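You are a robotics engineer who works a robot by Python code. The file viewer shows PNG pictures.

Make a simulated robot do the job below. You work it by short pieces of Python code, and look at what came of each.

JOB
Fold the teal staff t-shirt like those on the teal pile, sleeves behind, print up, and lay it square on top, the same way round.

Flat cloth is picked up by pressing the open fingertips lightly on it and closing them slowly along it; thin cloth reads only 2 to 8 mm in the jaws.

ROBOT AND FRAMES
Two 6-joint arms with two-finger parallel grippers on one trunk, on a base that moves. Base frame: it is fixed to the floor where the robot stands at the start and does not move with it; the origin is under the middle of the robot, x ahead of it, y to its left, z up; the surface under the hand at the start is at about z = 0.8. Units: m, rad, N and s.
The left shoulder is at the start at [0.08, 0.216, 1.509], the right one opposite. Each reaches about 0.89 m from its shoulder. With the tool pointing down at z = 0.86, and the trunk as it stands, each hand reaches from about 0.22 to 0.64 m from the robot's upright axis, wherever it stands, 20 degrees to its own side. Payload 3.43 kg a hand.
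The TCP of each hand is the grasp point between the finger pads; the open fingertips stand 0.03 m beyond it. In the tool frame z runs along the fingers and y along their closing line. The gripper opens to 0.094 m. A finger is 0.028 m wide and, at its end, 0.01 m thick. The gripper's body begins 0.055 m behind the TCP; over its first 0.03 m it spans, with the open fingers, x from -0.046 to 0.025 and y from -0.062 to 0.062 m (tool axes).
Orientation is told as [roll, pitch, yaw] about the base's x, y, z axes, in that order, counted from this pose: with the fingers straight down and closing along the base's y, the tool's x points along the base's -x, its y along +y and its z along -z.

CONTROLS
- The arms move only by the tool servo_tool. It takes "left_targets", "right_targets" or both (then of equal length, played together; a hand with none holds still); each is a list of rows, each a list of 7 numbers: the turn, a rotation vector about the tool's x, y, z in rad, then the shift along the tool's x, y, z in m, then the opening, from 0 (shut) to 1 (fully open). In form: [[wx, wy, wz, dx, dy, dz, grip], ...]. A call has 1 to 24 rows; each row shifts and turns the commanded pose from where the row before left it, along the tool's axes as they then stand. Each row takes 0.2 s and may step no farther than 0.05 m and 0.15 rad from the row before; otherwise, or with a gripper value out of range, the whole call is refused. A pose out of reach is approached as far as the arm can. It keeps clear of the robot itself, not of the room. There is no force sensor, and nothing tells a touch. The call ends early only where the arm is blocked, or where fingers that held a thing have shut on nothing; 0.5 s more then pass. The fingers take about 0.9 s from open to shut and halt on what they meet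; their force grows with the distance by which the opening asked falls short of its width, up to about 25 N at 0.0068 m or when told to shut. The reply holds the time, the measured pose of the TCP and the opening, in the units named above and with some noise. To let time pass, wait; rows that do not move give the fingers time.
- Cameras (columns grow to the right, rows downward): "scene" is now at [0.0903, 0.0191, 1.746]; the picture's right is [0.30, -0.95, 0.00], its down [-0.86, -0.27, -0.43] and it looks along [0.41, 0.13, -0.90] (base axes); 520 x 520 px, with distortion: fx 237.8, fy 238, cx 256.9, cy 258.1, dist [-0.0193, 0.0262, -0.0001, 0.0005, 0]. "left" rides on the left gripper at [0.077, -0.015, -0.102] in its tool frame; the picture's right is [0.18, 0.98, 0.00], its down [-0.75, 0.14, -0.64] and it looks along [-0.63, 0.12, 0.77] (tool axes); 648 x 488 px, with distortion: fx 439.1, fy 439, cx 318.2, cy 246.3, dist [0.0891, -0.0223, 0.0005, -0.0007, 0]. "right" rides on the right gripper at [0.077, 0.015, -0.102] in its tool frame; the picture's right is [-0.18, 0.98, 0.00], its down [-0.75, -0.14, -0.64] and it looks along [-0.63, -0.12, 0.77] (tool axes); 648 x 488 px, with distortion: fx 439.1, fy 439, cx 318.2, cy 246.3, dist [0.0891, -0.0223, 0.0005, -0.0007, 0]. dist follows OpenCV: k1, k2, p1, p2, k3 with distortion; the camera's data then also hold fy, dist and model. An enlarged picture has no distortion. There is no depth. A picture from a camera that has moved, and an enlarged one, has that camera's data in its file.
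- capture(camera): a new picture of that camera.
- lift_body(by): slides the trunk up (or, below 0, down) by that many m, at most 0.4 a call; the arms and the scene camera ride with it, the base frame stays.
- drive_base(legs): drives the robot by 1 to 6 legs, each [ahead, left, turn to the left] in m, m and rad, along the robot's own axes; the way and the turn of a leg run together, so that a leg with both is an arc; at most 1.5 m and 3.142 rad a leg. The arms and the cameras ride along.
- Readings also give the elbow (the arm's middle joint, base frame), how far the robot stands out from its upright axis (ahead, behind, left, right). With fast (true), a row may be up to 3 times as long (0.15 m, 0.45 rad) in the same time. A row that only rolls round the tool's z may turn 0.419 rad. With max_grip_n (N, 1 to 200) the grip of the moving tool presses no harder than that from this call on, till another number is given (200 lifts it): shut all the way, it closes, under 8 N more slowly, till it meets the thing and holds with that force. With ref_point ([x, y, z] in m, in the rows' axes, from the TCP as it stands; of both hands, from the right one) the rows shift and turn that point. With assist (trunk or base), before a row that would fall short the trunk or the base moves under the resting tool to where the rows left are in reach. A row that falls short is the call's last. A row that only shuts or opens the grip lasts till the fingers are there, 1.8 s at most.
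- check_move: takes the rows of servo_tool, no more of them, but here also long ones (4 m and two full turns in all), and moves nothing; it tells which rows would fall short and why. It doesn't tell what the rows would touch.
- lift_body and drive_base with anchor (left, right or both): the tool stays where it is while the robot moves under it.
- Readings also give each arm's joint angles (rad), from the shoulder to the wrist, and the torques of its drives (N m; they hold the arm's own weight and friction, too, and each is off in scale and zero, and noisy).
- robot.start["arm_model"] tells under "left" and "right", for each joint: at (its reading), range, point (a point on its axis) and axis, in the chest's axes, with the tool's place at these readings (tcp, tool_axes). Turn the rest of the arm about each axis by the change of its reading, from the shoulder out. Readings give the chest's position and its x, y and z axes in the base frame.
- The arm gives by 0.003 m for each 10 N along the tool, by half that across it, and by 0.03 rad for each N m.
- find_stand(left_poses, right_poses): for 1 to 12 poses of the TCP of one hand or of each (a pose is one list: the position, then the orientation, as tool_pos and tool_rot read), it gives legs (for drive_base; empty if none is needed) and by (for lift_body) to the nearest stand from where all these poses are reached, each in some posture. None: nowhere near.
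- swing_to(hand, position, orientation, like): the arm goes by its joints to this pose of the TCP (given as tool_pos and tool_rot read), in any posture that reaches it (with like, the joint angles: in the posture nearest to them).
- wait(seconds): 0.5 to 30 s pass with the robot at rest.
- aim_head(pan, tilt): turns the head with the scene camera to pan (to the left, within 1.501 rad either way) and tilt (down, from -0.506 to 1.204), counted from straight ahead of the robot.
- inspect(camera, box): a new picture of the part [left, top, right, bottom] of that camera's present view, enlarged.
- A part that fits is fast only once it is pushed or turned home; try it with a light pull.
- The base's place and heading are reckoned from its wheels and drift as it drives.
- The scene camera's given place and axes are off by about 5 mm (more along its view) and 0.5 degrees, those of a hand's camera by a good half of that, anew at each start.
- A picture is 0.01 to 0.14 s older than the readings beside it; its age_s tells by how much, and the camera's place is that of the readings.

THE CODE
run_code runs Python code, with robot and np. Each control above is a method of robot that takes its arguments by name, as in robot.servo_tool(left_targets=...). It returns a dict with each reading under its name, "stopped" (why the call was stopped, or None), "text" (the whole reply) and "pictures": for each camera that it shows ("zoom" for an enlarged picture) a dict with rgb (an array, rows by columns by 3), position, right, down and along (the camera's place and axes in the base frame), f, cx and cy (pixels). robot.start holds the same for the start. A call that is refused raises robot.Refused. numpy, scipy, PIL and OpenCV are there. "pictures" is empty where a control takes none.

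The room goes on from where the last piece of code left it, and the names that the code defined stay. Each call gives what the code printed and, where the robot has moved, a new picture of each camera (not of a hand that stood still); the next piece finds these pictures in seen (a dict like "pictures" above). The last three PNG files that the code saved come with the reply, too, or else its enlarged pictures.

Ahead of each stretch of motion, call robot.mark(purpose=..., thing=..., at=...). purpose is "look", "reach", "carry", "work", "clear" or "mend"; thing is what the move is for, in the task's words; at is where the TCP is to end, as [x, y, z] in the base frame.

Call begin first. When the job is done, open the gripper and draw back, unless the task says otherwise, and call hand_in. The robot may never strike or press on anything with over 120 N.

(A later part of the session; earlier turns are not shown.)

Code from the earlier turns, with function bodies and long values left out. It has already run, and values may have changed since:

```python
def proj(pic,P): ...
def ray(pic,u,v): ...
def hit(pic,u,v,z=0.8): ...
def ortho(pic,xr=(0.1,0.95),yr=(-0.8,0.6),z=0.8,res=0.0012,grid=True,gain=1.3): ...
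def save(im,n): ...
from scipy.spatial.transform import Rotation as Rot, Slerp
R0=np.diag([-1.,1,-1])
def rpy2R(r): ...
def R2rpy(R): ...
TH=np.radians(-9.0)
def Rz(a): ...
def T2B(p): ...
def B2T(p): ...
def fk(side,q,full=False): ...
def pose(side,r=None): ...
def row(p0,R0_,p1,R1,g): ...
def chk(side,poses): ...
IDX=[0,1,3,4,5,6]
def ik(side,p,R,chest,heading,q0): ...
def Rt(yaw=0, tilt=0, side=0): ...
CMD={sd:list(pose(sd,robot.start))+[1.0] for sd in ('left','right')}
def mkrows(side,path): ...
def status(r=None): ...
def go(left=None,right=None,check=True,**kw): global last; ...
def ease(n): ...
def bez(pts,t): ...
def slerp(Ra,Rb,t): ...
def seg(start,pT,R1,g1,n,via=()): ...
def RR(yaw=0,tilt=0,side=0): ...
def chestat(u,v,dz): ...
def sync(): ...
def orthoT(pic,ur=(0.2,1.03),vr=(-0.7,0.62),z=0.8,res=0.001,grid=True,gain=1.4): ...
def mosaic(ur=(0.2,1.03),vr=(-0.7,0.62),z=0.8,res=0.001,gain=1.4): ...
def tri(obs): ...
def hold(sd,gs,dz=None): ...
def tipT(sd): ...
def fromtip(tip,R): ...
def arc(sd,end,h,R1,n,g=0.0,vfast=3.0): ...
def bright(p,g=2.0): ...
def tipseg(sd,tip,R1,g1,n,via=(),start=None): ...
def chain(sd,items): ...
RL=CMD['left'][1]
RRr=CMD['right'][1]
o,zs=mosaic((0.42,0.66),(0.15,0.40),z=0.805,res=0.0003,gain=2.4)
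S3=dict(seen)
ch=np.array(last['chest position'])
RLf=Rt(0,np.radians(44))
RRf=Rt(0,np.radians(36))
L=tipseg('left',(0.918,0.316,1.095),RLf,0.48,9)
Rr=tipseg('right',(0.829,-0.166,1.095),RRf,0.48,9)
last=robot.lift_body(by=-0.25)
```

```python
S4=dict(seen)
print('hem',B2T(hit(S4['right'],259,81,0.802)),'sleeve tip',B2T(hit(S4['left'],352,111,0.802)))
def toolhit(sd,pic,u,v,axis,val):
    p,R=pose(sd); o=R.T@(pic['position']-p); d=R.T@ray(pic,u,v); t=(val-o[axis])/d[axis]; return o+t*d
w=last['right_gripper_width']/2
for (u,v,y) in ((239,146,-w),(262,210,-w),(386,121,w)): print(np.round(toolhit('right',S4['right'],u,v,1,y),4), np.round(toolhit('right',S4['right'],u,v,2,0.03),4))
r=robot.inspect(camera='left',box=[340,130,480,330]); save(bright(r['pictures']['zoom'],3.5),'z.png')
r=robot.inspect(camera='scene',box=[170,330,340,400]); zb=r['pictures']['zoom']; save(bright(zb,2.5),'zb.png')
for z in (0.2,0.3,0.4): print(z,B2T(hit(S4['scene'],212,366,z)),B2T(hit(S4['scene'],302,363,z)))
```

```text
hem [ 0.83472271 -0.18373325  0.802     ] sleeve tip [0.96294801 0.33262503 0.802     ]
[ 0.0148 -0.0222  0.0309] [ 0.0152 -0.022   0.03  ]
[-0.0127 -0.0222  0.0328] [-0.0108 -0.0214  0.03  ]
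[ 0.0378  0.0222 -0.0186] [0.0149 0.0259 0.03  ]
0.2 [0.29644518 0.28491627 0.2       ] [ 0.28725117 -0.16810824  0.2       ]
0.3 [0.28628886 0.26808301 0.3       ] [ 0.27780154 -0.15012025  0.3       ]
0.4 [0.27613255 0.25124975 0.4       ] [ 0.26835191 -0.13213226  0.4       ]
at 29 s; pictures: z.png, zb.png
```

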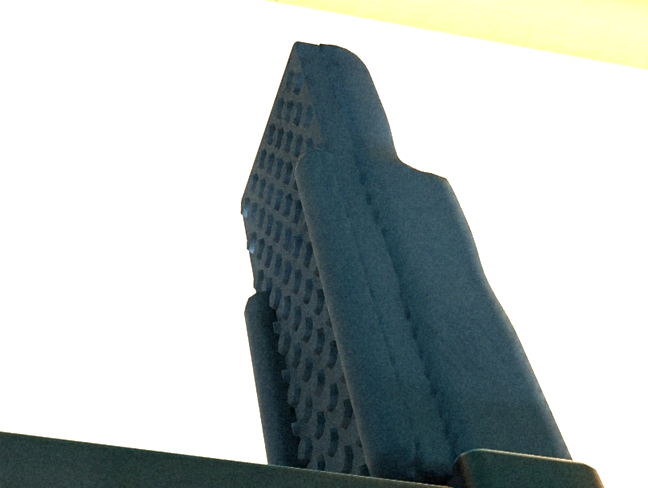

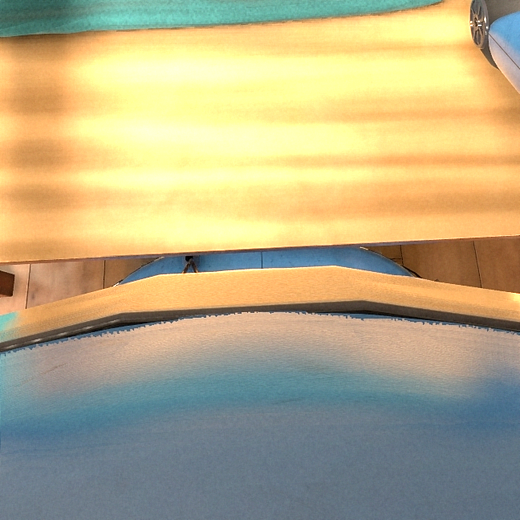

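```python
RRf=Rt(0,np.radians(36),np.radians(3))
L=tipseg('left',(0.921,0.316,0.8085),RLf,0.48,5)
Rr=tipseg('right',(0.830,-0.166,0.8065),RRf,0.48,5)
go(L,Rr); status()
```

```text
left T [0.8999 0.3161 0.8335] err mm [-0.2  0.1  3.4] rot err [-0.002 -0.004  0.002] w 0.0442 q [0.052, 0.867, 0.0, 0.59, 0.054, -0.689, -0.075] tq [-0.04, 21.62, 0.34, 6.48, 0.1, 0.31, 0.08]
right T [ 0.8118 -0.1676  0.8333] err mm [-0.6 -0.3  2.6] rot err [-0.003 -0.002  0.001] w 0.0444 q [0.052, 0.572, 0.0, 1.189, 0.079, -1.134, -0.049] tq [-0.05, 17.42, -0.12, 4.77, 0.01, 0.14, 0.02]
t 30.9 chest [0.0756, 0.0584, 1.2587] base [0.0744, 0.0608, -0.157] out [0.86, 0.4, 0.34, 0.35] stopped None
at 31 s; pictures: scene, right, left
```

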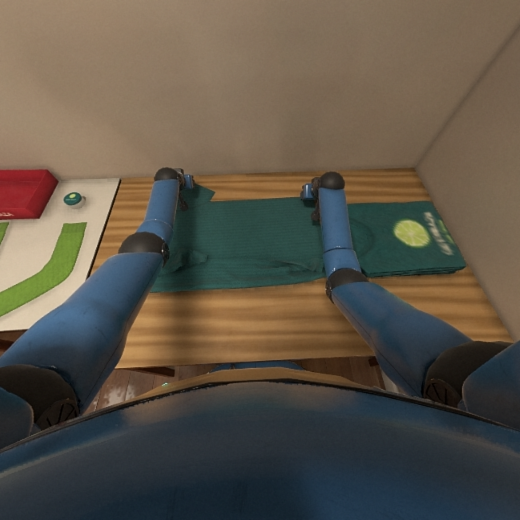

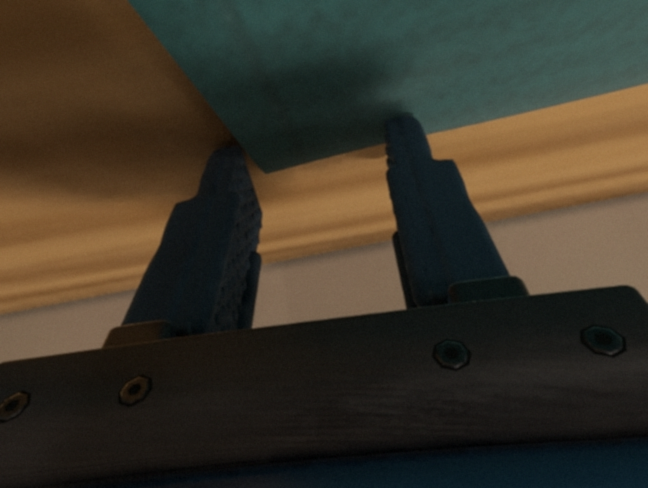

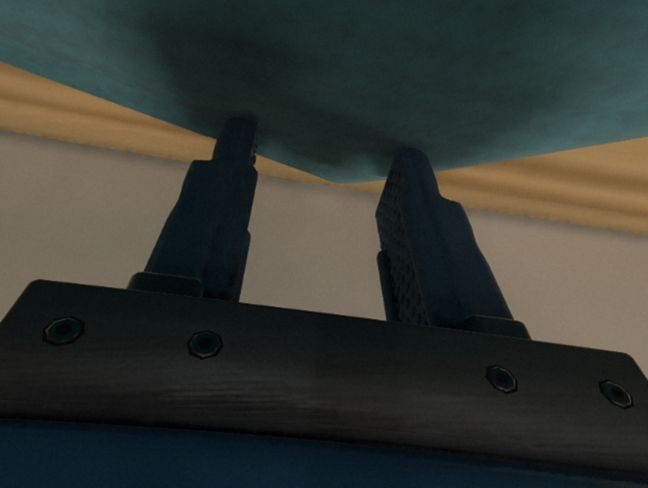

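```python
def pinch(sd,shiftT,n=8,tail=2,R1=None):
    p,R,g=CMD[sd]; out=[]; tip=p+0.03*R[:,2]
    for i in range(1,n+tail+1):
        gi=g*max(0,1-i/n); 
        if gi*0.094<0.012: gi=0.0
        s=min(1,max(0.02*i,(i-1)/n))
        Rk=R if R1 is None else slerp(R,R1,s)
        out.append((tip+T2B(shiftT)*s-0.03*Rk[:,2]+np.array([0,0,1e-4*(i%2)]),Rk,gi))
    return out
go(pinch('left',(0,-0.012,0)),pinch('right',(0,0.020,0))); status()
r=robot.inspect(camera='right',box=[210,60,430,225]); save(bright(r['pictures']['zoom'],3),'z.png')
o,zs=mosaic(); save(o,'o1.png')
```

```text
left T [0.8998 0.3049 0.8335] err mm [-0.4  0.9  3.4] rot err [ 0.004 -0.01   0.005] w 0.0032 q [0.031, 0.859, 0.0, 0.604, 0.023, -0.688, -0.038] tq [-1.46, 22.08, 0.27, 6.19, 0.19, 0.52, 0.18]
right T [ 0.8116 -0.1478  0.8338] err mm [-0.8 -0.5  3.1] rot err [-0.002 -0.004  0.002] w 0.0086 q [0.017, 0.569, 0.0, 1.196, 0.059, -1.136, -0.012] tq [-1.06, 16.91, -0.3, 5.1, 0.11, 0.23, 0.04]
t 33.6 chest [0.0755, 0.0584, 1.2586] base [0.0744, 0.0608, -0.157] out [0.86, 0.4, 0.34, 0.35] stopped None
at 34 s; pictures: scene, right, left, z.png, o1.png
```

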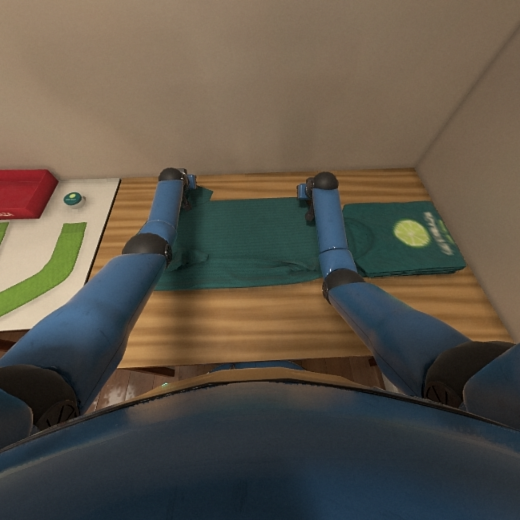

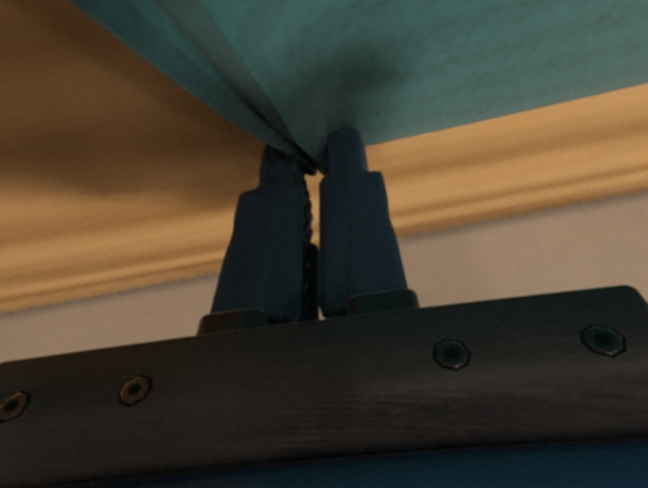

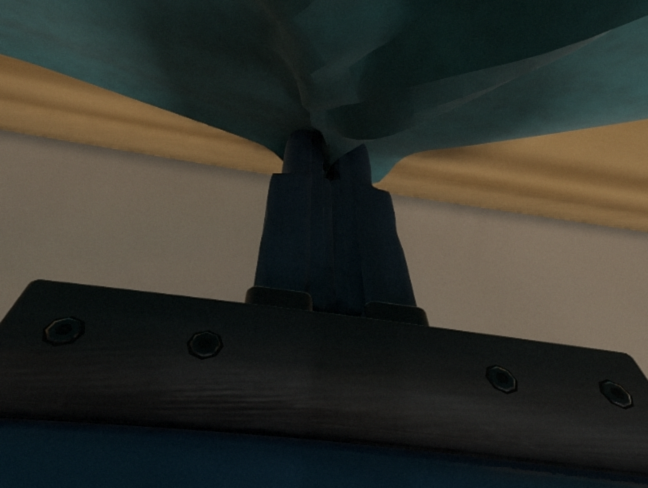

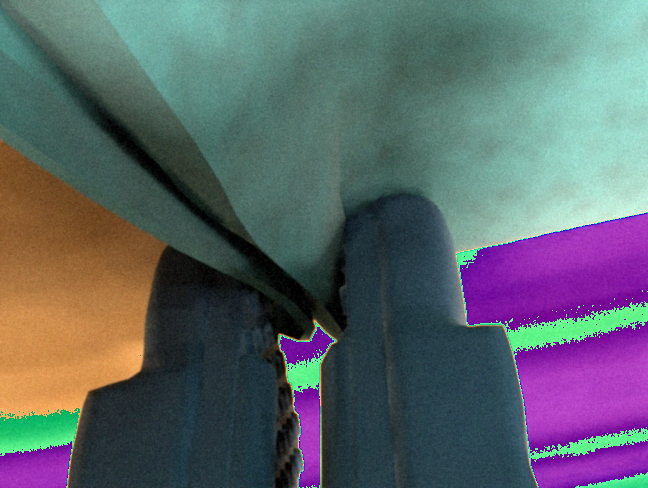

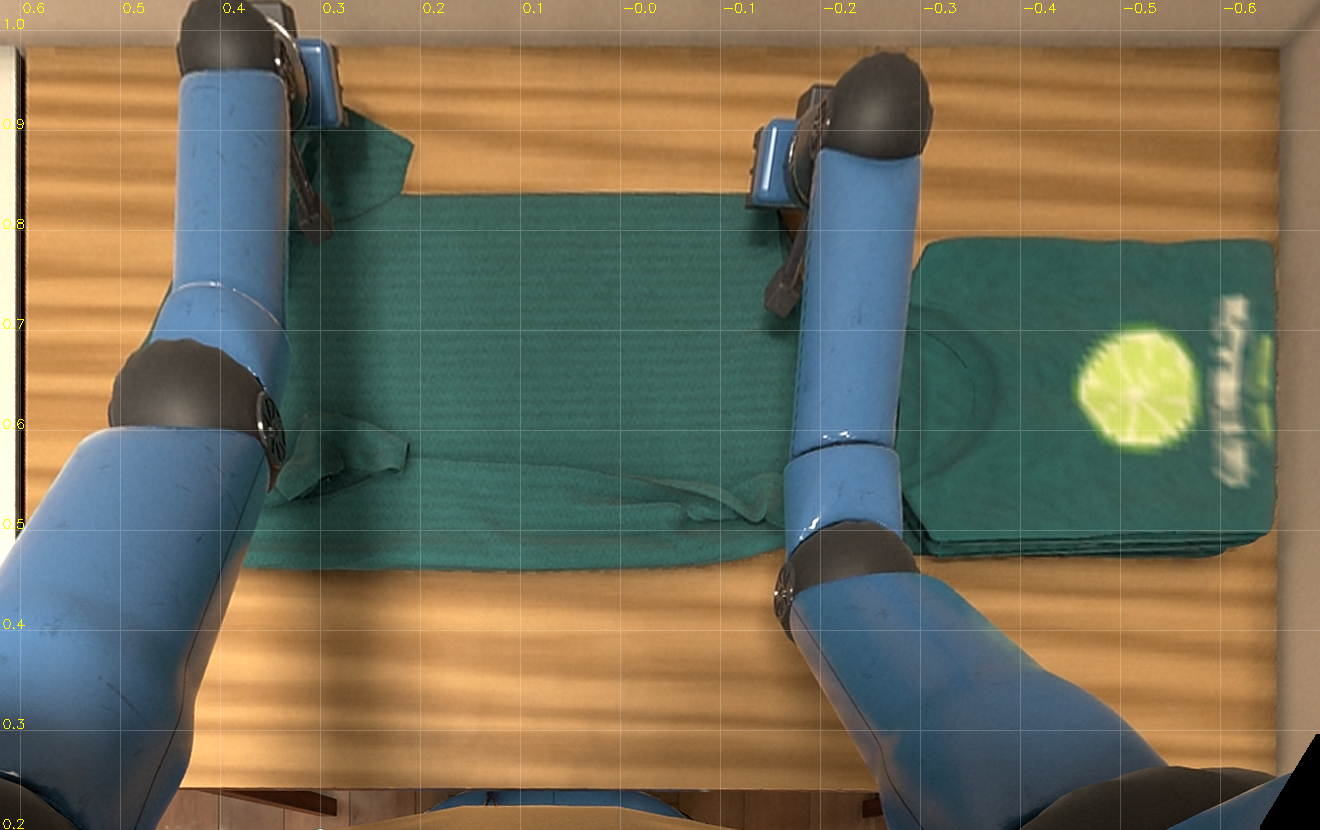

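```python
def bright(p,g=2.0): return np.clip(p['rgb'].astype(float)*g,0,255).astype(np.uint8)
robot.mark(purpose='work',thing='fold the far side and sleeve of the t-shirt onto its back',at=list(fromtip([0.635,0.306,0.835],RLf)))
L=arc('left',(0.640,0.306,0.838),0.125,RLf,18)
Rr=arc('right',(0.722,-0.143,0.832),0.055,Rt(0,np.radians(44)),18)
go(L,Rr); status()
o,zs=mosaic(); save(o,'o1.png')
```

```text
left T [0.6184 0.3059 0.8608] err mm [-0.8 -0.1  1.2] rot err [ 0.001 -0.005  0.004] w 0.0032 q [0.061, -0.021, 0.0, 2.065, 0.038, -1.272, -0.054] tq [-0.29, 10.12, 0.51, 7.17, 0.08, 0.96, 0.07]
right T [ 0.7009 -0.143   0.8544] err mm [-0.3 -0.   0.8] rot err [ 0.001 -0.002 -0.001] w 0.0086 q [-0.009, 0.194, 0.0, 1.784, -0.005, -1.208, 0.009] tq [-0.12, 13.97, -0.18, 5.74, 0.07, 0.59, -0.05]
t 37.9 chest [0.0764, 0.0582, 1.2586] base [0.0744, 0.0608, -0.157] out [0.67, 0.4, 0.34, 0.35] stopped None
at 38 s; pictures: scene, right, left, o1.png
```

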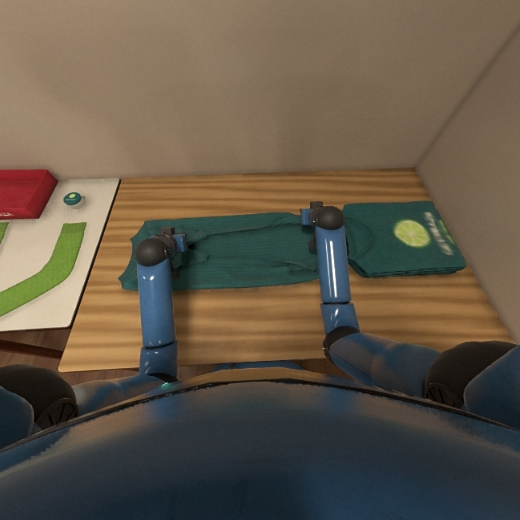

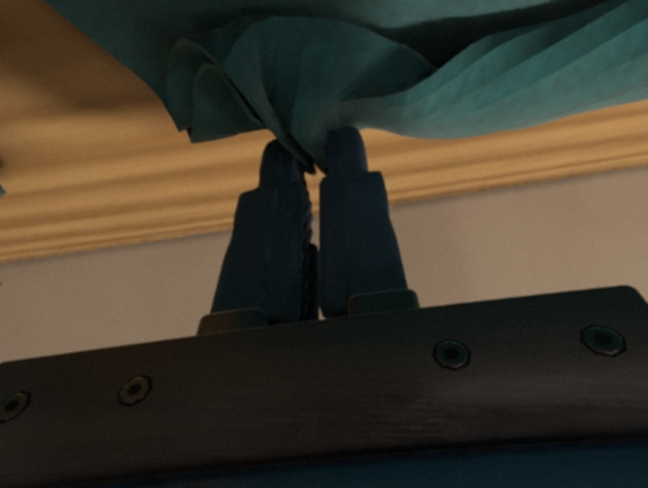

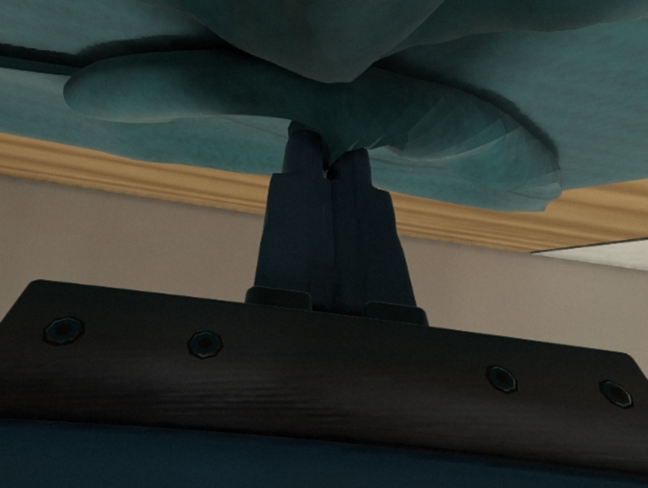

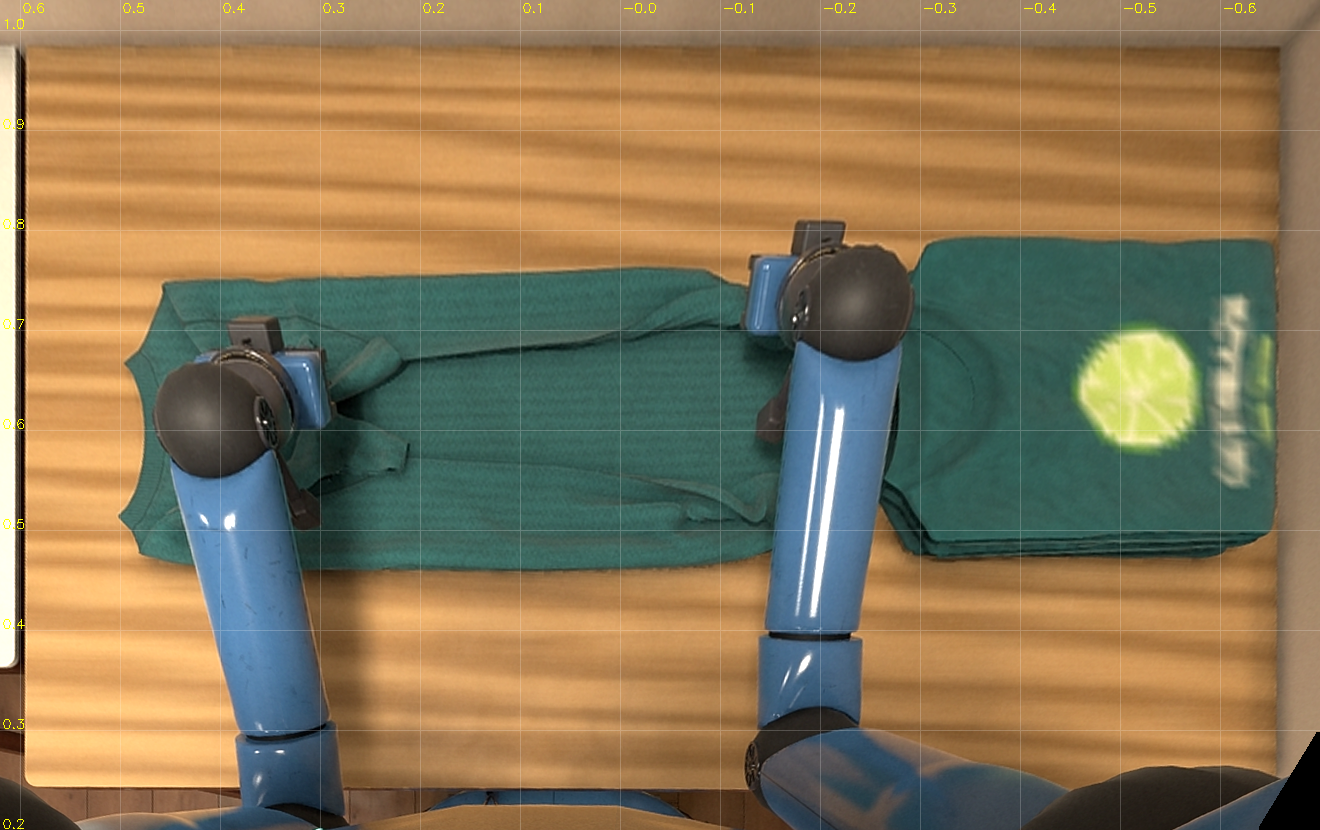

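```python
R44=Rt(0,np.radians(44))
robot.mark(purpose='work',thing='lay the far sleeve and side down on the t-shirt',at=list(fromtip([0.620,0.306,0.828],R44)))
go(tipseg('left',(0.620,0.306,0.829),R44,0,4),tipseg('right',(0.698,-0.146,0.823),R44,0,4))
robot.mark(purpose='clear',thing='far sleeve and side of the t-shirt',at=list(fromtip([0.60,0.30,0.90],R44)))
L=chain('left',[((0.620,0.306,0.831),R44,0.55,5),((0.60,0.30,0.90),Rt(0,np.radians(40)),0.6,5,[(0.617,0.306,0.87)])])
Rr=chain('right',[((0.698,-0.152,0.825),R44,0.55,5),((0.685,-0.155,0.90),Rt(0,np.radians(35)),0.6,5,[(0.695,-0.153,0.87)])])
go(L,Rr); status()
o,zs=mosaic(); save(o,'o1.png')
```

```text
left T [0.5794 0.2999 0.9236] err mm [-1.3 -0.1  0.6] rot err [ 0.002 -0.     0.004] w 0.0563 q [0.049, 0.009, 0.0, 2.293, 0.028, -1.604, -0.033] tq [-0.02, 9.69, 0.72, 6.37, 0.16, 0.94, 0.05]
right T [ 0.668  -0.1555  0.9251] err mm [ 0.2 -0.5  0.5] rot err [ 0.003 -0.004  0.002] w 0.0554 q [0.023, 0.278, 0.0, 1.981, 0.017, -1.642, -0.017] tq [-0.27, 14.11, -0.04, 5.76, 0.07, 0.38, -0.06]
t 42.0 chest [0.0765, 0.0582, 1.2585] base [0.0744, 0.0608, -0.157] out [0.63, 0.4, 0.34, 0.35] stopped None
at 42 s; pictures: scene, right, left, o1.png
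```

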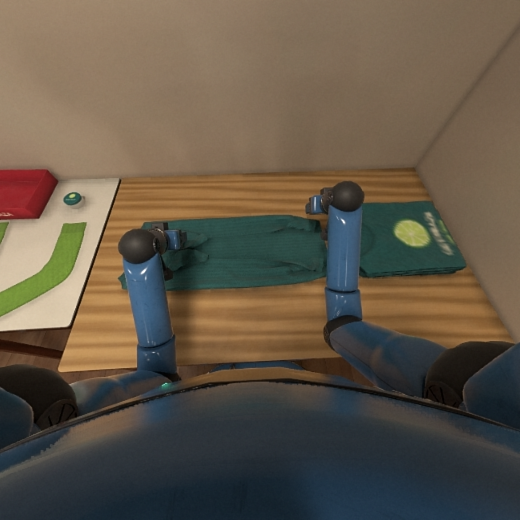

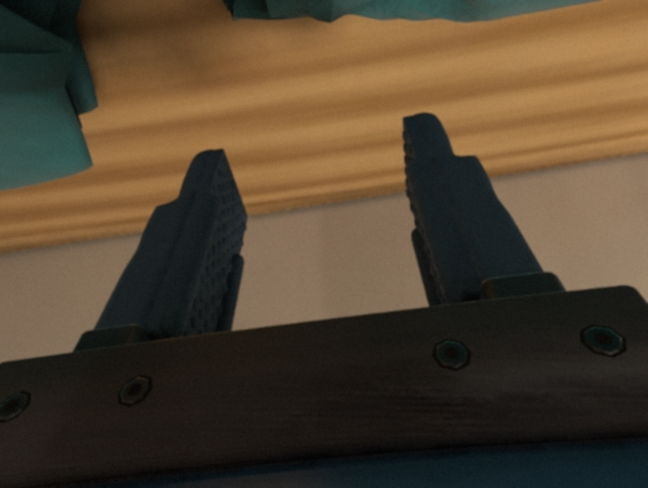

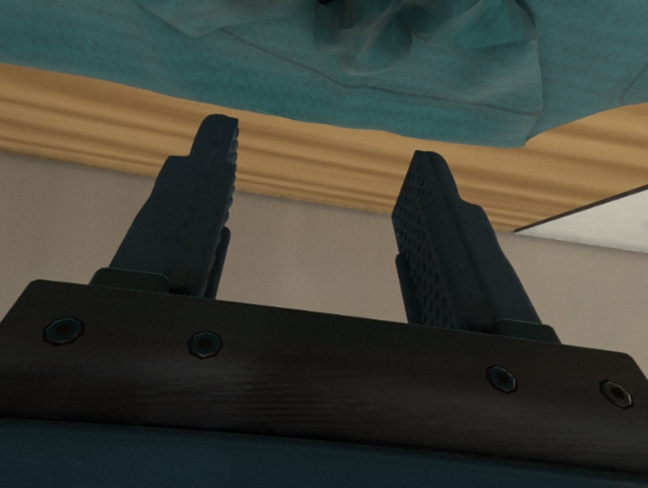

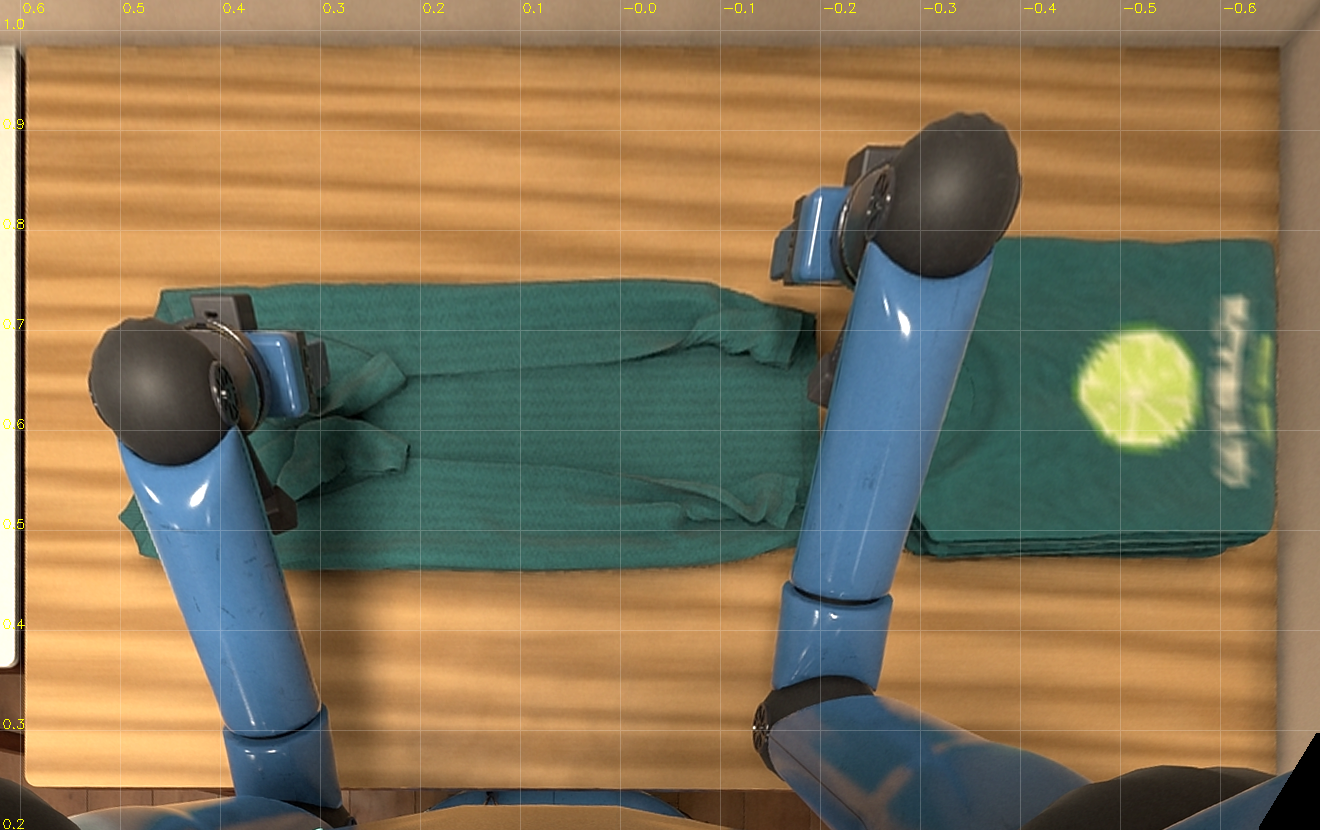

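```python
D=np.radians
def segdist(a,b,c,d):
    t=np.linspace(0,1,12)[:,None]; P=a+(b-a)*t; e=d-c; s=np.clip(((P-c)@e)/max(e@e,1e-9),0,1)[:,None]
    return np.linalg.norm(P-(c+s*e),axis=1).min()
def caps(sd,q,base):
    u,v,h,dz=base; P,R,pts=fk(sd,q,True); H=Rz(h); o=np.array([u,v,1.5084+dz])
    f=lambda x:H@x+o
    S,E,W=f(pts[1]),f(pts[3]),f(pts[5]); P=f(P); R=H@R; t=lambda x,y,z:P+R@np.array([x,y,z])
    sg=-1 if sd=='left' else 1
    return {'upper':(S,E,0.058),'fore':(E,W,0.046),'wrist':(W,t(0,0,-0.11),0.048),'body':(t(-0.01,-0.035,-0.08),t(-0.01,0.035,-0.08),0.04),'cam':(t(0.03,0,-0.12),t(0.082,0.015*sg,-0.108),0.02),'fing':(t(0,0,-0.05),t(0,0,0.015),0.02)}
def toolR(sd,psi,al,be=0):
    # psi: way the sheet faces; al: fingers tilt that way; be: fingers tilt toward the sheet's right side (+u at psi=90)
    R=Rt(psi-np.pi/2,be,al)
    return R if sd=='left' else R@Rot.from_euler('z',np.pi).as_matrix()
def solve(base,tips,Rs,q0):
    u,v,h,dz=base; out={}; es={}
    for sd in ('left','right'):
        out[sd],es[sd]=ik(sd,fromtip(tips[sd],Rs[sd]),Rs[sd],T2B([u,v,1.5084+dz]),TH+h,q0[sd])
    A=caps('left',out['left'],base); B=caps('right',out['right'],base)
    cl=min((segdist(a[0],a[1],b[0],b[1])-a[2]-b[2],ka,kb) for ka,a in A.items() for kb,b in B.items())
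    return out,es,cl,(A['fore'][0],B['fore'][0])
def show(name,base,tips,Rs,q0):
    q,es,cl,el=solve(base,tips,Rs,q0)
    print(name,'L',np.round(q['left'][IDX],2),round(es['left'],3),'R',np.round(q['right'][IDX],2),round(es['right'],3),'clear %.3f %s %s'%cl,'elb z %.2f %.2f'%(el[0][2],el[1][2]))
    return q
q00={'left':np.array([0,0.3,0,1.5,0,-1.4,0.]),'right':np.array([-0.2,0.5,0,1.2,0,-1.4,-2.7])}
P9=np.pi/2
for base in ((0.066,-0.22,D(33),-0.16),(0.066,-0.22,D(25),-0.16),(0.066,-0.24,D(28),-0.12)):
    print(base); q=q00
    for (v,z,al,bl,br) in ((-0.17,0.81,4,25,5),(-0.16,0.90,0,32,18),(-0.14,1.0,-8,42,35)):
        q=show((v,z),base,{'left':(0.52,v,z),'right':(0.69,v,z)},{'left':toolR('left',P9,D(al),D(bl)),'right':toolR('right',P9,D(al),D(br))},q)
    b2=(base[0],base[1]+0.36,base[2],base[3])
    for (v,z,al,bl,br) in ((0.38,0.82,-6,10,10),(0.38,0.805,-6,0,0)):
        q=show((v,z),b2,{'left':(0.50,v,z),'right':(0.70,v,z)},{'left':toolR('left',P9,D(al),D(bl)),'right':toolR('right',P9,D(al),D(br))},q)
```

```text
(0.066, -0.22, np.float64(0.5759586531581288), -0.16)
(-0.17, 0.81) L [-1.01  0.26  1.48 -0.24 -1.36  0.43] 0.0 R [ 0.19  0.28  1.51  0.03 -1.68 -2.75] 0.0 clear 0.001 wrist fore elb z 1.01 1.01
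(-0.16, 0.9) L [-0.98  0.2   1.79 -0.21 -1.48  0.37] 0.0 R [ 0.08  0.23  1.83 -0.15 -1.79 -2.7 ] 0.0 clear -0.013 body fore elb z 1.00 1.00
(-0.14, 1.0) L [-0.91  0.18  2.09 -0.12 -1.53  0.34] 0.0 R [-0.1   0.26  2.04 -0.48 -1.83 -2.75] 0.0 clear -0.055 body fore elb z 1.00 1.01
(0.38, 0.82) L [-0.49  0.26  1.56  0.12 -1.65 -0.06] 0.0 R [-0.2   0.68  0.89 -0.2  -1.51 -2.37] 0.0 clear 0.047 wrist fore elb z 1.01 1.09
(0.38, 0.805) L [-0.49  0.37  1.36  0.11 -1.74 -0.07] 0.0 R [-0.15  0.87  0.48 -0.08 -1.42 -2.4 ] 0.0 clear 0.048 wrist fore elb z 1.02 1.14
(0.066, -0.22, np.float64(0.4363323129985824), -0.16)
(-0.17, 0.81) L [-0.92  0.18  1.58 -0.26 -1.4   0.46] 0.0 R [ 0.02  0.36  1.39  0.03 -1.64 -2.72] 0.0 clear 0.008 wrist fore elb z 1.00 1.02
(-0.16, 0.9) L [-0.89  0.13  1.89 -0.23 -1.51  0.4 ] 0.0 R [-0.08  0.31  1.72 -0.16 -1.76 -2.67] 0.0 clear -0.006 body fore elb z 0.99 1.01
(-0.14, 1.0) L [-0.81  0.11  2.18 -0.15 -1.56  0.37] 0.0 R [-0.25  0.33  1.92 -0.48 -1.8  -2.72] 0.0 clear -0.050 body fore elb z 0.99 1.02
(0.38, 0.82) L [-0.35  0.17  1.68  0.12 -1.68 -0.05] 0.0 R [-0.34  0.86  0.55 -0.2  -1.36 -2.33] 0.0 clear 0.052 wrist fore elb z 1.00 1.14
(0.38, 0.805) L [-0.36  0.28  1.49  0.11 -1.78 -0.06] 0.0 R [-0.3   1.01  0.22 -0.08 -1.24 -2.38] 0.017 clear 0.054 wrist fore elb z 1.01 1.19
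(0.066, -0.24, np.float64(0.4886921905584123), -0.12)
(-0.17, 0.81) L [-0.91  0.19  1.45 -0.24 -1.26  0.44] 0.0 R [ 0.04  0.35  1.28  0.03 -1.52 -2.69] 0.0 clear 0.020 wrist fore elb z 1.04 1.06
(-0.16, 0.9) L [-0.88  0.11  1.79 -0.21 -1.38  0.38] 0.0 R [-0.06  0.28  1.64 -0.16 -1.65 -2.63] 0.0 clear 0.012 wrist fore elb z 1.03 1.05
(-0.14, 1.0) L [-0.79  0.06  2.1  -0.1  -1.42  0.34] 0.0 R [-0.23  0.28  1.86 -0.49 -1.71 -2.64] 0.0 clear -0.035 body fore elb z 1.03 1.05
(0.38, 0.82) L [-0.36  0.2   1.52  0.13 -1.56 -0.11] 0.0 R [-0.31  0.96  0.22 -0.22 -1.11 -2.26] 0.009 clear 0.065 wrist fore elb z 1.04 1.21
(0.38, 0.805) L [-0.37  0.32  1.31  0.1  -1.64 -0.11] 0.0 R [-0.27  0.95  0.22 -0.08 -1.14 -2.36] 0.031 clear 0.057 wrist fore elb z 1.06 1.21
at 42 s; pictures: none, as the robot has not moved
```

```python
for base in ((0.066,-0.20,D(30),-0.16),(0.066,-0.20,D(20),-0.16),(0.066,-0.20,D(30),-0.10),(0.066,-0.21,D(24),-0.12)):
    print(base); q=q00
    for (v,z,al,ar,bl,br) in ((-0.17,0.81,0,4,15,0),(-0.17,0.81,0,4,30,0),(-0.17,0.81,0,4,30,10),(-0.15,0.90,-8,15,32,8),(-0.13,1.0,-12,25,40,20)):
        q=show((v,z,al,ar,bl,br),base,{'left':(0.515,v+0.008,z),'right':(0.69,v-0.005,z)},{'left':toolR('left',P9,D(al),D(bl)),'right':toolR('right',P9,D(ar),D(br))},q)
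```

```text
(0.066, -0.2, np.float64(0.5235987755982988), -0.16)
(-0.17, 0.81, 0, 4, 15, 0) L [-0.94  0.32  1.44 -0.1  -1.51  0.41] 0.0 R [ 0.19  0.34  1.43  0.07 -1.74 -2.79] 0.0 clear 0.010 wrist fore elb z 1.02 1.02
(-0.17, 0.81, 0, 4, 30, 0) L [-0.99  0.17  1.57 -0.24 -1.27  0.49] 0.0 R [ 0.19  0.34  1.43  0.07 -1.74 -2.79] 0.0 clear 0.028 wrist upper elb z 1.00 1.02
(-0.17, 0.81, 0, 4, 30, 10) L [-0.99  0.17  1.57 -0.24 -1.27  0.49] 0.0 R [ 0.16  0.23  1.58  0.   -1.61 -2.77] 0.0 clear 0.021 wrist fore elb z 1.00 1.00
(-0.15, 0.9, -8, 15, 32, 8) L [-0.89  0.14  1.87 -0.08 -1.45  0.4 ] 0.0 R [ 0.22  0.28  1.77  0.21 -1.83 -2.74] 0.0 clear 0.035 body fore elb z 0.99 1.01
(-0.13, 1.0, -12, 25, 40, 20) L [-0.84  0.15  2.14 -0.05 -1.56  0.38] 0.0 R [ 0.21  0.26  2.07  0.29 -1.84 -2.61] 0.0 clear 0.049 body fore elb z 1.00 1.01
(0.066, -0.2, np.float64(0.3490658503988659), -0.16)
(-0.17, 0.81, 0, 4, 15, 0) L [-0.81  0.22  1.58 -0.12 -1.56  0.45] 0.0 R [-0.02  0.45  1.26  0.07 -1.68 -2.76] 0.0 clear 0.018 wrist fore elb z 1.00 1.04
(-0.17, 0.81, 0, 4, 30, 0) L [-0.88  0.07  1.69 -0.26 -1.31  0.54] 0.0 R [-0.02  0.45  1.26  0.07 -1.68 -2.76] 0.0 clear 0.041 wrist upper elb z 0.99 1.04
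(-0.17, 0.81, 0, 4, 30, 10) L [-0.88  0.07  1.69 -0.26 -1.31  0.54] 0.0 R [-0.05  0.33  1.43 -0.   -1.57 -2.74] 0.0 clear 0.031 wrist fore elb z 0.99 1.02
(-0.15, 0.9, -8, 15, 32, 8) L [-0.77  0.05  1.99 -0.11 -1.47  0.44] 0.0 R [ 0.    0.37  1.63  0.2  -1.78 -2.71] 0.0 clear 0.046 body fore elb z 0.99 1.02
(-0.13, 1.0, -12, 25, 40, 20) L [-0.72  0.06  2.25 -0.08 -1.59  0.41] 0.0 R [-0.01  0.34  1.94  0.26 -1.78 -2.59] 0.0 clear 0.056 body fore elb z 0.99 1.02
(0.066, -0.2, np.float64(0.5235987755982988), -0.1)
(-0.17, 0.81, 0, 4, 15, 0) L [-0.94  0.32  1.24 -0.11 -1.32  0.43] 0.0 R [ 0.19  0.34  1.24  0.07 -1.55 -2.81] 0.0 clear 0.016 wrist fore elb z 1.08 1.08
(-0.17, 0.81, 0, 4, 30, 0) L [-0.99  0.17  1.37 -0.26 -1.09  0.54] 0.0 R [ 0.19  0.34  1.24  0.07 -1.55 -2.81] 0.0 clear 0.043 wrist upper elb z 1.06 1.08
(-0.17, 0.81, 0, 4, 30, 10) L [-0.99  0.17  1.37 -0.26 -1.09  0.54] 0.0 R [ 0.16  0.22  1.39  0.   -1.43 -2.77] 0.0 clear 0.031 wrist fore elb z 1.06 1.06
(-0.15, 0.9, -8, 15, 32, 8) L [-0.89  0.1   1.73 -0.09 -1.26  0.41] 0.0 R [ 0.22  0.24  1.64  0.2  -1.66 -2.78] 0.0 clear 0.054 body fore elb z 1.05 1.06
(-0.13, 1.0, -12, 25, 40, 20) L [-0.84  0.07  2.03 -0.05 -1.37  0.39] 0.0 R [ 0.21  0.17  1.97  0.28 -1.66 -2.66] 0.0 clear 0.055 body fore elb z 1.05 1.06
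(0.066, -0.21, np.float64(0.4188790204786391), -0.12)
(-0.17, 0.81, 0, 4, 15, 0) L [-0.84  0.24  1.42 -0.11 -1.42  0.43] 0.0 R [ 0.04  0.41  1.19  0.06 -1.58 -2.76] 0.0 clear 0.023 wrist fore elb z 1.05 1.07
(-0.17, 0.81, 0, 4, 30, 0) L [-0.9   0.1   1.53 -0.25 -1.17  0.53] 0.0 R [ 0.04  0.41  1.19  0.06 -1.58 -2.76] 0.0 clear 0.051 wrist fore elb z 1.03 1.07
(-0.17, 0.81, 0, 4, 30, 10) L [-0.9   0.1   1.53 -0.25 -1.17  0.53] 0.0 R [ 0.01  0.3   1.35 -0.01 -1.46 -2.73] 0.0 clear 0.038 wrist fore elb z 1.03 1.05
(-0.15, 0.9, -8, 15, 32, 8) L [-0.79  0.04  1.86 -0.09 -1.34  0.41] 0.0 R [ 0.06  0.31  1.59  0.19 -1.68 -2.73] 0.0 clear 0.057 body fore elb z 1.03 1.06
(-0.13, 1.0, -12, 25, 40, 20) L [-0.74  0.03  2.14 -0.05 -1.45  0.38] 0.0 R [ 0.05  0.26  1.92  0.25 -1.68 -2.61] 0.0 clear 0.060 body fore elb z 1.03 1.05
at 42 s; pictures: none, as the robot has not moved
```

```python
def sheet(C,psi,al,d=0.2,bl=0,br=0):
    psi=D(psi); l=np.array([-np.sin(psi),np.cos(psi),0]); C=np.array(C,float)
    return {'left':C+l*d/2,'right':C-l*d/2},{'left':toolR('left',psi,D(al),D(bl)),'right':toolR('right',psi,D(al),D(br))}
q=q00
b=(0.066,0.18,D(32),-0.14)
for C,psi,al in (((0.6,0.40,0.805),90,-6),((0.6,0.35,0.90),90,10),((0.59,0.30,1.0),85,28),((0.58,0.28,1.10),75,45)):
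    q=show((C,psi,al),b,*sheet(C,psi,al),q)
b=(0.066,0.18,D(32),0)
for C,psi,al in (((0.58,0.28,1.24),75,45),((0.59,0.33,1.26),50,50),((0.60,0.38,1.27),25,50),((0.61,0.38,1.27),0,50),((0.62,0.38,1.27),-28,50)):
    q=show((C,psi,al),b,*sheet(C,psi,al),q)
for b in ((0.066,-0.12,D(-30),0),(0.066,-0.16,D(-25),0)):
  qq=q
  for C,psi,al in (((0.56,-0.48,1.27),-90,50),((0.612,-0.585,1.22),-90,50),((0.612,-0.48,1.11),-90,50),((0.612,-0.38,1.0),-90,50),((0.612,-0.28,0.87),-90,50),((0.612,-0.28,0.87),-90,35),((0.612,-0.22,0.90),-90,50)):
    qq=show((C,psi,al),b,*sheet(C,psi,al),qq)
```

```text
((0.6, 0.4, 0.805), 90, -6) L [-0.52  0.36  1.32  0.11 -1.68 -0.03] 0.0 R [-0.15  0.85  0.45 -0.08 -1.37 -2.42] 0.0 clear 0.048 wrist fore elb z 1.04 1.16
((0.6, 0.35, 0.9), 90, 10) L [-0.76  0.42  1.52 -0.19 -1.97  0.13] 0.0 R [ 0.02  0.52  1.35  0.15 -1.78 -2.56] 0.0 clear 0.012 wrist fore elb z 1.05 1.07
((0.59, 0.3, 1.0), 85, 28) L [-0.99  0.45  1.63 -0.6  -2.01  0.02] 0.043 R [ 0.24  0.4   1.8   0.48 -1.95 -2.5 ] 0.0 clear 0.017 wrist fore elb z 1.06 1.05
((0.58, 0.28, 1.1), 75, 45) L [-1.13  0.48  1.77 -1.06 -2.01 -0.38] 0.05 R [ 0.42  0.36  2.11  0.78 -1.96 -2.24] 0.0 clear 0.026 fore upper elb z 1.06 1.04
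((0.58, 0.28, 1.24), 75, 45) L [-1.13  0.48  1.77 -1.06 -2.01 -0.38] 0.05 R [ 0.42  0.36  2.11  0.78 -1.96 -2.24] 0.0 clear 0.026 fore upper elb z 1.20 1.18
((0.59, 0.33, 1.26), 50, 50) L [-0.93  0.4   2.05 -0.88 -1.92 -0.87] 0.0 R [ 0.27  0.22  2.36  0.45 -1.77 -1.88] 0.0 clear 0.093 wrist fore elb z 1.19 1.16
((0.6, 0.38, 1.27), 25, 50) L [-0.59  0.36  2.17 -0.35 -1.7  -1.31] 0.0 R [-0.09  0.19  2.45 -0.16 -1.78 -1.47] 0.0 clear 0.100 body body elb z 1.18 1.16
((0.61, 0.38, 1.27), 0, 50) L [-0.38  0.44  2.02  0.14 -1.6  -1.68] 0.0 R [-0.36  0.22  2.41 -0.7  -1.91 -1.14] 0.0 clear 0.100 body body elb z 1.20 1.16
((0.62, 0.38, 1.27), -28, 50) L [-0.26  0.64  1.64  0.57 -1.58 -2.13] 0.0 R [-0.56  0.29  2.19 -1.13 -2.01 -0.77] 0.026 clear 0.069 fore wrist elb z 1.24 1.17
((0.56, -0.48, 1.27), -90, 50) L [-0.14  0.69  1.56  0.65 -1.6  -2.23] 0.0 R [-0.64  0.41  1.98 -1.14 -2.01 -0.66] 0.028 clear 0.055 fore wrist elb z 1.25 1.19
((0.612, -0.585, 1.22), -90, 50) L [-0.22  0.97  0.83  0.65 -1.2  -2.45] 0.0 R [-0.4   0.52  1.69 -0.93 -1.88 -0.58] 0.0 clear 0.043 fore wrist elb z 1.33 1.21
((0.612, -0.48, 1.11), -90, 50) L [-0.08  0.66  1.07  0.73 -1.24 -2.6 ] 0.0 R [-0.62  0.4   1.51 -0.92 -1.86 -0.21] 0.0 clear 0.021 fore wrist elb z 1.25 1.19
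((0.612, -0.38, 1.0), -90, 50) L [ 0.07  0.5   1.    0.84 -1.19 -2.89] 0.0 R [-0.82  0.45  1.09 -0.85 -1.77  0.22] 0.0 clear -0.001 fore wrist elb z 1.21 1.20
((0.612, -0.28, 0.87), -90, 50) L [ 0.2   0.41  0.85  0.78 -1.06 -3.  ] 0.043 R [-0.99  0.73  0.22 -0.75 -1.36  0.75] 0.033 clear 0.016 fore wrist elb z 1.19 1.26
((0.612, -0.28, 0.87), -90, 35) L [ 0.16  0.51  0.73  0.62 -1.07 -3.  ] 0.01 R [-0.92  0.76  0.22 -0.58 -1.28  0.65] 0.004 clear 0.015 fore wrist elb z 1.21 1.27
((0.612, -0.22, 0.9), -90, 50) L [ 0.33  0.34  1.04  0.77 -1.25 -3.  ] 0.04 R [-1.08  0.79  0.22 -0.7  -1.45  0.77] 0.035 clear -0.016 fore wrist elb z 1.18 1.28
((0.56, -0.48, 1.27), -90, 50) L [-0.17  0.68  1.58  0.68 -1.64 -2.26] 0.0 R [-0.67  0.35  2.05 -1.2  -2.01 -0.63] 0.043 clear 0.051 fore wrist elb z 1.25 1.18
((0.612, -0.585, 1.22), -90, 50) L [-0.26  0.94  0.89  0.66 -1.25 -2.46] 0.0 R [-0.4   0.46  1.79 -0.98 -1.96 -0.57] 0.0 clear 0.037 fore wrist elb z 1.33 1.20
((0.612, -0.48, 1.11), -90, 50) L [-0.12  0.65  1.09  0.75 -1.28 -2.63] 0.0 R [-0.63  0.36  1.57 -0.94 -1.94 -0.17] 0.0 clear 0.013 fore wrist elb z 1.24 1.18
((0.612, -0.38, 1.0), -90, 50) L [ 0.04  0.51  0.99  0.85 -1.22 -2.93] 0.0 R [-0.82  0.43  1.12 -0.83 -1.85  0.27] 0.0 clear -0.009 fore wrist elb z 1.21 1.19
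((0.612, -0.28, 0.87), -90, 50) L [ 0.16  0.42  0.85  0.76 -1.09 -3.  ] 0.049 R [-0.99  0.74  0.22 -0.7  -1.4   0.8 ] 0.035 clear 0.010 fore wrist elb z 1.19 1.26
((0.612, -0.28, 0.87), -90, 35) L [ 0.12  0.51  0.74  0.59 -1.1  -3.  ] 0.016 R [-0.92  0.76  0.22 -0.55 -1.32  0.71] 0.004 clear 0.008 fore wrist elb z 1.21 1.27
((0.612, -0.22, 0.9), -90, 50) L [ 0.29  0.36  1.03  0.76 -1.28 -3.  ] 0.047 R [-1.08  0.8   0.22 -0.65 -1.48  0.82] 0.039 clear -0.020 fore wrist elb z 1.18 1.28
at 42 s; pictures: none, as the robot has not moved
```

```python
import math
LA,LB=0.3641,0.3197
def rz(a): c,s=math.cos(a),math.sin(a); return np.array([[c,-s,0],[s,c,0],[0,0,1.]])
def ry(a): c,s=math.cos(a),math.sin(a); return np.array([[c,0,s],[0,1.,0],[-s,0,c]])
def rx(a): c,s=math.cos(a),math.sin(a); return np.array([[1.,0,0],[0,c,-s],[0,s,c]])
FL=np.diag([-1.,-1,1])
def toolT(sd,psi,al,be=0,ga=0):
    # table frame, degrees; ga: roll of the jaws about the tool's own axis (+ = to the left seen from above)
    R=rz(D(psi-90))@rx(D(al))@ry(-D(be))@rz(D(ga))@R0
    return R if sd=='left' else R@FL
def cik(sd,tip,R,base):
    u,v,h,dz=base; sg=1 if sd=='left' else -1
    S=np.array([u,v,1.5084+dz])+rz(h)@np.array([0.0797,0.2156*sg,0])
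    W=np.asarray(tip)-0.235*R[:,2]; d=W-S; az=math.atan2(d[1],d[0]); r=math.hypot(d[0],d[1]); L=math.hypot(r,d[2])
    Lc=min(L,LA+LB-1e-4)
    phi=math.atan2(r,-d[2]); a1=math.acos((LA*LA+Lc*Lc-LB*LB)/(2*LA*Lc)); bend=math.pi-math.acos((LA*LA+LB*LB-Lc*Lc)/(2*LA*LB))
    p1=phi-a1; q1=p1-0.1021; q3=bend+0.1021+0.116
    E=S+LA*np.array([math.sin(p1)*math.cos(az),math.sin(p1)*math.sin(az),-math.cos(p1)])
    M=(rz(az)@ry(-(q1+q3))).T@R@R0.T   # = rz(q4) ry(-q5) rz(q6)
    b=math.acos(max(-1,min(1,M[2,2]))); q4=math.atan2(M[1,2],M[0,2]); q6=math.atan2(M[2,1],-M[2,0])
    q=np.array([sg*(az-h),q1,0,q3,sg*q4,-b,sg*q6])
    P=np.asarray(tip)-0.03*R[:,2]; t=lambda x,y,z:P+R@np.array([x,y,z])
    A=np.array([S,E,W,t(-0.01,-0.035,-0.08),t(0.03,0,-0.12),t(0,0,-0.05)]); B=np.array([E,W,t(0,0,-0.11),t(-0.01,0.035,-0.08),t(0.082,-0.015*sg,-0.108),t(0,0,0.015)])
    return q,L,A,B
RAD=np.array([0.058,0.046,0.048,0.04,0.02,0.02]); TT=np.linspace(0,1,10)
def clear2(A1,B1,A2,B2):
    P=A1[:,None,:]+(B1-A1)[:,None,:]*TT[None,:,None]; e=B2-A2
    w=P[:,:,None,:]-A2[None,None]; s=np.clip((w*e).sum(-1)/(e*e).sum(-1),0,1)
    return (np.linalg.norm(w-s[...,None]*e,axis=-1).min(1)-RAD[:,None]-RAD[None]).min()
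def evalp(base,tl,Rl,tr,Rr):
    ql,Ll,A1,B1=cik('left',tl,Rl,base); qr,Lr,A2,B2=cik('right',tr,Rr,base); cl=clear2(A1,B1,A2,B2)
    m=min(min((0.675-L)*5,1.98+q[5],2.95-abs(q[6]),2.5-q[3]) for q,L in ((ql,Ll),(qr,Lr)))
    return min(m,(cl-0.015)*5),ql,qr,Ll,Lr,cl
def tips(C,psi,d=0.2):
    l=np.array([-math.sin(D(psi)),math.cos(D(psi)),0]); C=np.array(C,float); return C+l*d/2,C-l*d/2
tl,tr=tips((0.6,0.40,0.805),90)
print(evalp((0.066,0.18,D(32),-0.14),tl,toolT('left',90,-6),tr,toolT('right',90,-6)))
res=[]
stages=[(0.612,-0.585,1.22),(0.612,-0.48,1.11),(0.612,-0.38,1.0),(0.612,-0.28,0.87)]
for bv in (0.06,0.0,-0.06,-0.12,-0.18):
  for h in (-25,-35,-45,-55):
    for dz in (0,-0.05,-0.10,-0.15):
        base=(0.066,bv,D(h),dz); out=[]
        for k,C in enumerate(stages):
            tl,tr=tips(C,-90); best=(-9,)
            for al in ((35,45) if k==3 else (30,45,60,75)):
              for ar in ((35,45) if k==3 else (30,45,60,75)):
                for bl,br in (((0,0),(-10,0)) if k==3 else ((0,0),(-15,0),(-15,-15),(0,-15))):
                    m=evalp(base,tl,toolT('left',-90,al,bl,12),tr,toolT('right',-90,ar,br,-12))[0]
                    if m>best[0]: best=(round(m,3),al,ar,bl,br)
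            out.append(best)
        res.append((min(o[0] for o in out),bv,h,dz,out))
res.sort(reverse=True)
for r in res[:12]: print(r)
```

```text
(-0.021679968819320328, array([-0.5179783 ,  0.35707781,  0.        ,  1.31939036,  0.10526421,
       -1.68012292, -0.02922268]), array([-0.14705703,  0.85488243,  0.        ,  0.44723997, -0.08127949,
       -1.37081805, -2.4171372 ]), 0.5831884604527654, 0.6793359937638641, np.float64(0.047718945513468225))
(np.float64(0.124), 0.06, -45, -0.15, [(0.133, 75, 75, -15, -15), (np.float64(0.36), 75, 60, -15, -15), (0.376, 60, 45, 0, -15), (np.float64(0.124), 45, 35, 0, 0)])
(np.float64(0.095), 0.06, -55, -0.15, [(0.324, 75, 45, -15, -15), (0.406, 60, 60, 0, -15), (np.float64(0.457), 60, 45, 0, -15), (np.float64(0.095), 45, 35, 0, 0)])
(0.093, 0.06, -45, -0.1, [(0.093, 75, 75, -15, -15), (0.338, 60, 45, -15, -15), (np.float64(0.375), 60, 30, -15, -15), (np.float64(0.118), 45, 35, 0, 0)])
(np.float64(0.076), 0.0, -35, -0.15, [(0.173, 75, 75, -15, -15), (np.float64(0.344), 75, 60, -15, -15), (np.float64(0.282), 75, 60, 0, -15), (np.float64(0.076), 45, 35, 0, 0)])
(np.float64(0.072), 0.0, -35, -0.1, [(0.133, 75, 45, -15, -15), (np.float64(0.312), 75, 60, -15, -15), (np.float64(0.289), 75, 45, -15, -15), (np.float64(0.072), 45, 35, 0, 0)])
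(0.051, 0.0, -35, -0.05, [(0.074, 75, 30, -15, -15), (0.277, 60, 45, -15, -15), (np.float64(0.315), 45, 30, -15, -15), (0.051, 35, 35, 0, 0)])
(np.float64(0.048), 0.0, -45, -0.15, [(np.float64(0.36), 75, 60, -15, -15), (0.425, 75, 60, 0, -15), (np.float64(0.33), 75, 45, 0, -15), (np.float64(0.048), 45, 35, 0, 0)])
(np.float64(0.031), 0.0, -45, -0.1, [(0.326, 75, 60, -15, -15), (np.float64(0.351), 60, 60, 0, -15), (np.float64(0.371), 60, 45, 0, -15), (np.float64(0.031), 45, 35, 0, 0)])
(0.019, 0.06, -45, -0.05, [(0.035, 75, 30, -15, 0), (0.252, 60, 45, -15, -15), (0.328, 45, 30, -15, -15), (0.019, 35, 35, 0, 0)])
(0.018, -0.06, -25, -0.05, [(0.101, 75, 75, -15, -15), (np.float64(0.265), 60, 45, -15, -15), (np.float64(0.298), 60, 30, -15, -15), (0.018, 35, 45, 0, 0)])
(np.float64(0.014), -0.06, -25, -0.1, [(0.161, 75, 60, -15, -15), (np.float64(0.273), 75, 60, -15, -15), (0.233, 60, 45, 0, -15), (np.float64(0.014), 45, 35, 0, 0)])
(0.011, 0.06, -55, -0.1, [(0.281, 75, 60, -15, -15), (np.float64(0.375), 75, 45, -15, -15), (0.423, 45, 30, 0, -15), (0.011, 45, 35, 0, 0)])
at 42 s; pictures: none, as the robot has not moved
```

```python
def basenow():
    c=B2T(last['chest position']); return (c[0],c[1],last['robot x, y, heading'][2]-TH,c[2]-1.5084)
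def leg(b0,u,v,h):
    dh=h-b0[2]; d=rz(-(b0[2]+dh/2))@np.array([u-b0[0],v-b0[1],0]); k=1 if abs(dh)<1e-6 else (dh/2)/math.sin(dh/2)
    return [float(d[0]*k),float(d[1]*k),float(dh)]
robot.mark(purpose='reach',thing='hem of the t-shirt, both corners',at=list(T2B([0.69,-0.17,0.84])))
last=robot.lift_body(by=0.11)
lg=leg(basenow(),0.064,-0.195,D(30)); print(lg)
last=robot.drive_base(legs=[lg]); sync(); status(); print(basenow())
o,zs=mosaic(); save(o,'o1.png')
```

```text
[-0.07164039996765069, -0.25773506692604775, 0.5235191429188092]
left T [0.3886 0.2724 1.0332] err mm [0. 0. 0.] rot err [0. 0. 0.] w 0.0563 q [0.049, 0.01, 0.0, 2.292, 0.028, -1.606, -0.033] tq [-0.37, 9.83, 0.73, 6.54, 0.23, 0.85, 0.06]
right T [ 0.6936 -0.0767  1.0347] err mm [0. 0. 0.] rot err [0. 0. 0.] w 0.0554 q [0.023, 0.276, 0.0, 1.981, 0.017, -1.642, -0.017] tq [-0.81, 13.93, -0.59, 5.56, -0.01, 0.41, 0.04]
t 46.2 chest [0.0313, -0.1926, 1.3681] base [0.0297, -0.193, 0.371] out [0.63, 0.37, 0.37, 0.34] stopped None
(np.float64(0.06104392302737628), np.float64(-0.1853323756428643), np.float64(0.5280796326794897), np.float64(-0.14029999999999987))
at 46 s; pictures: scene, right, left, o1.png
```

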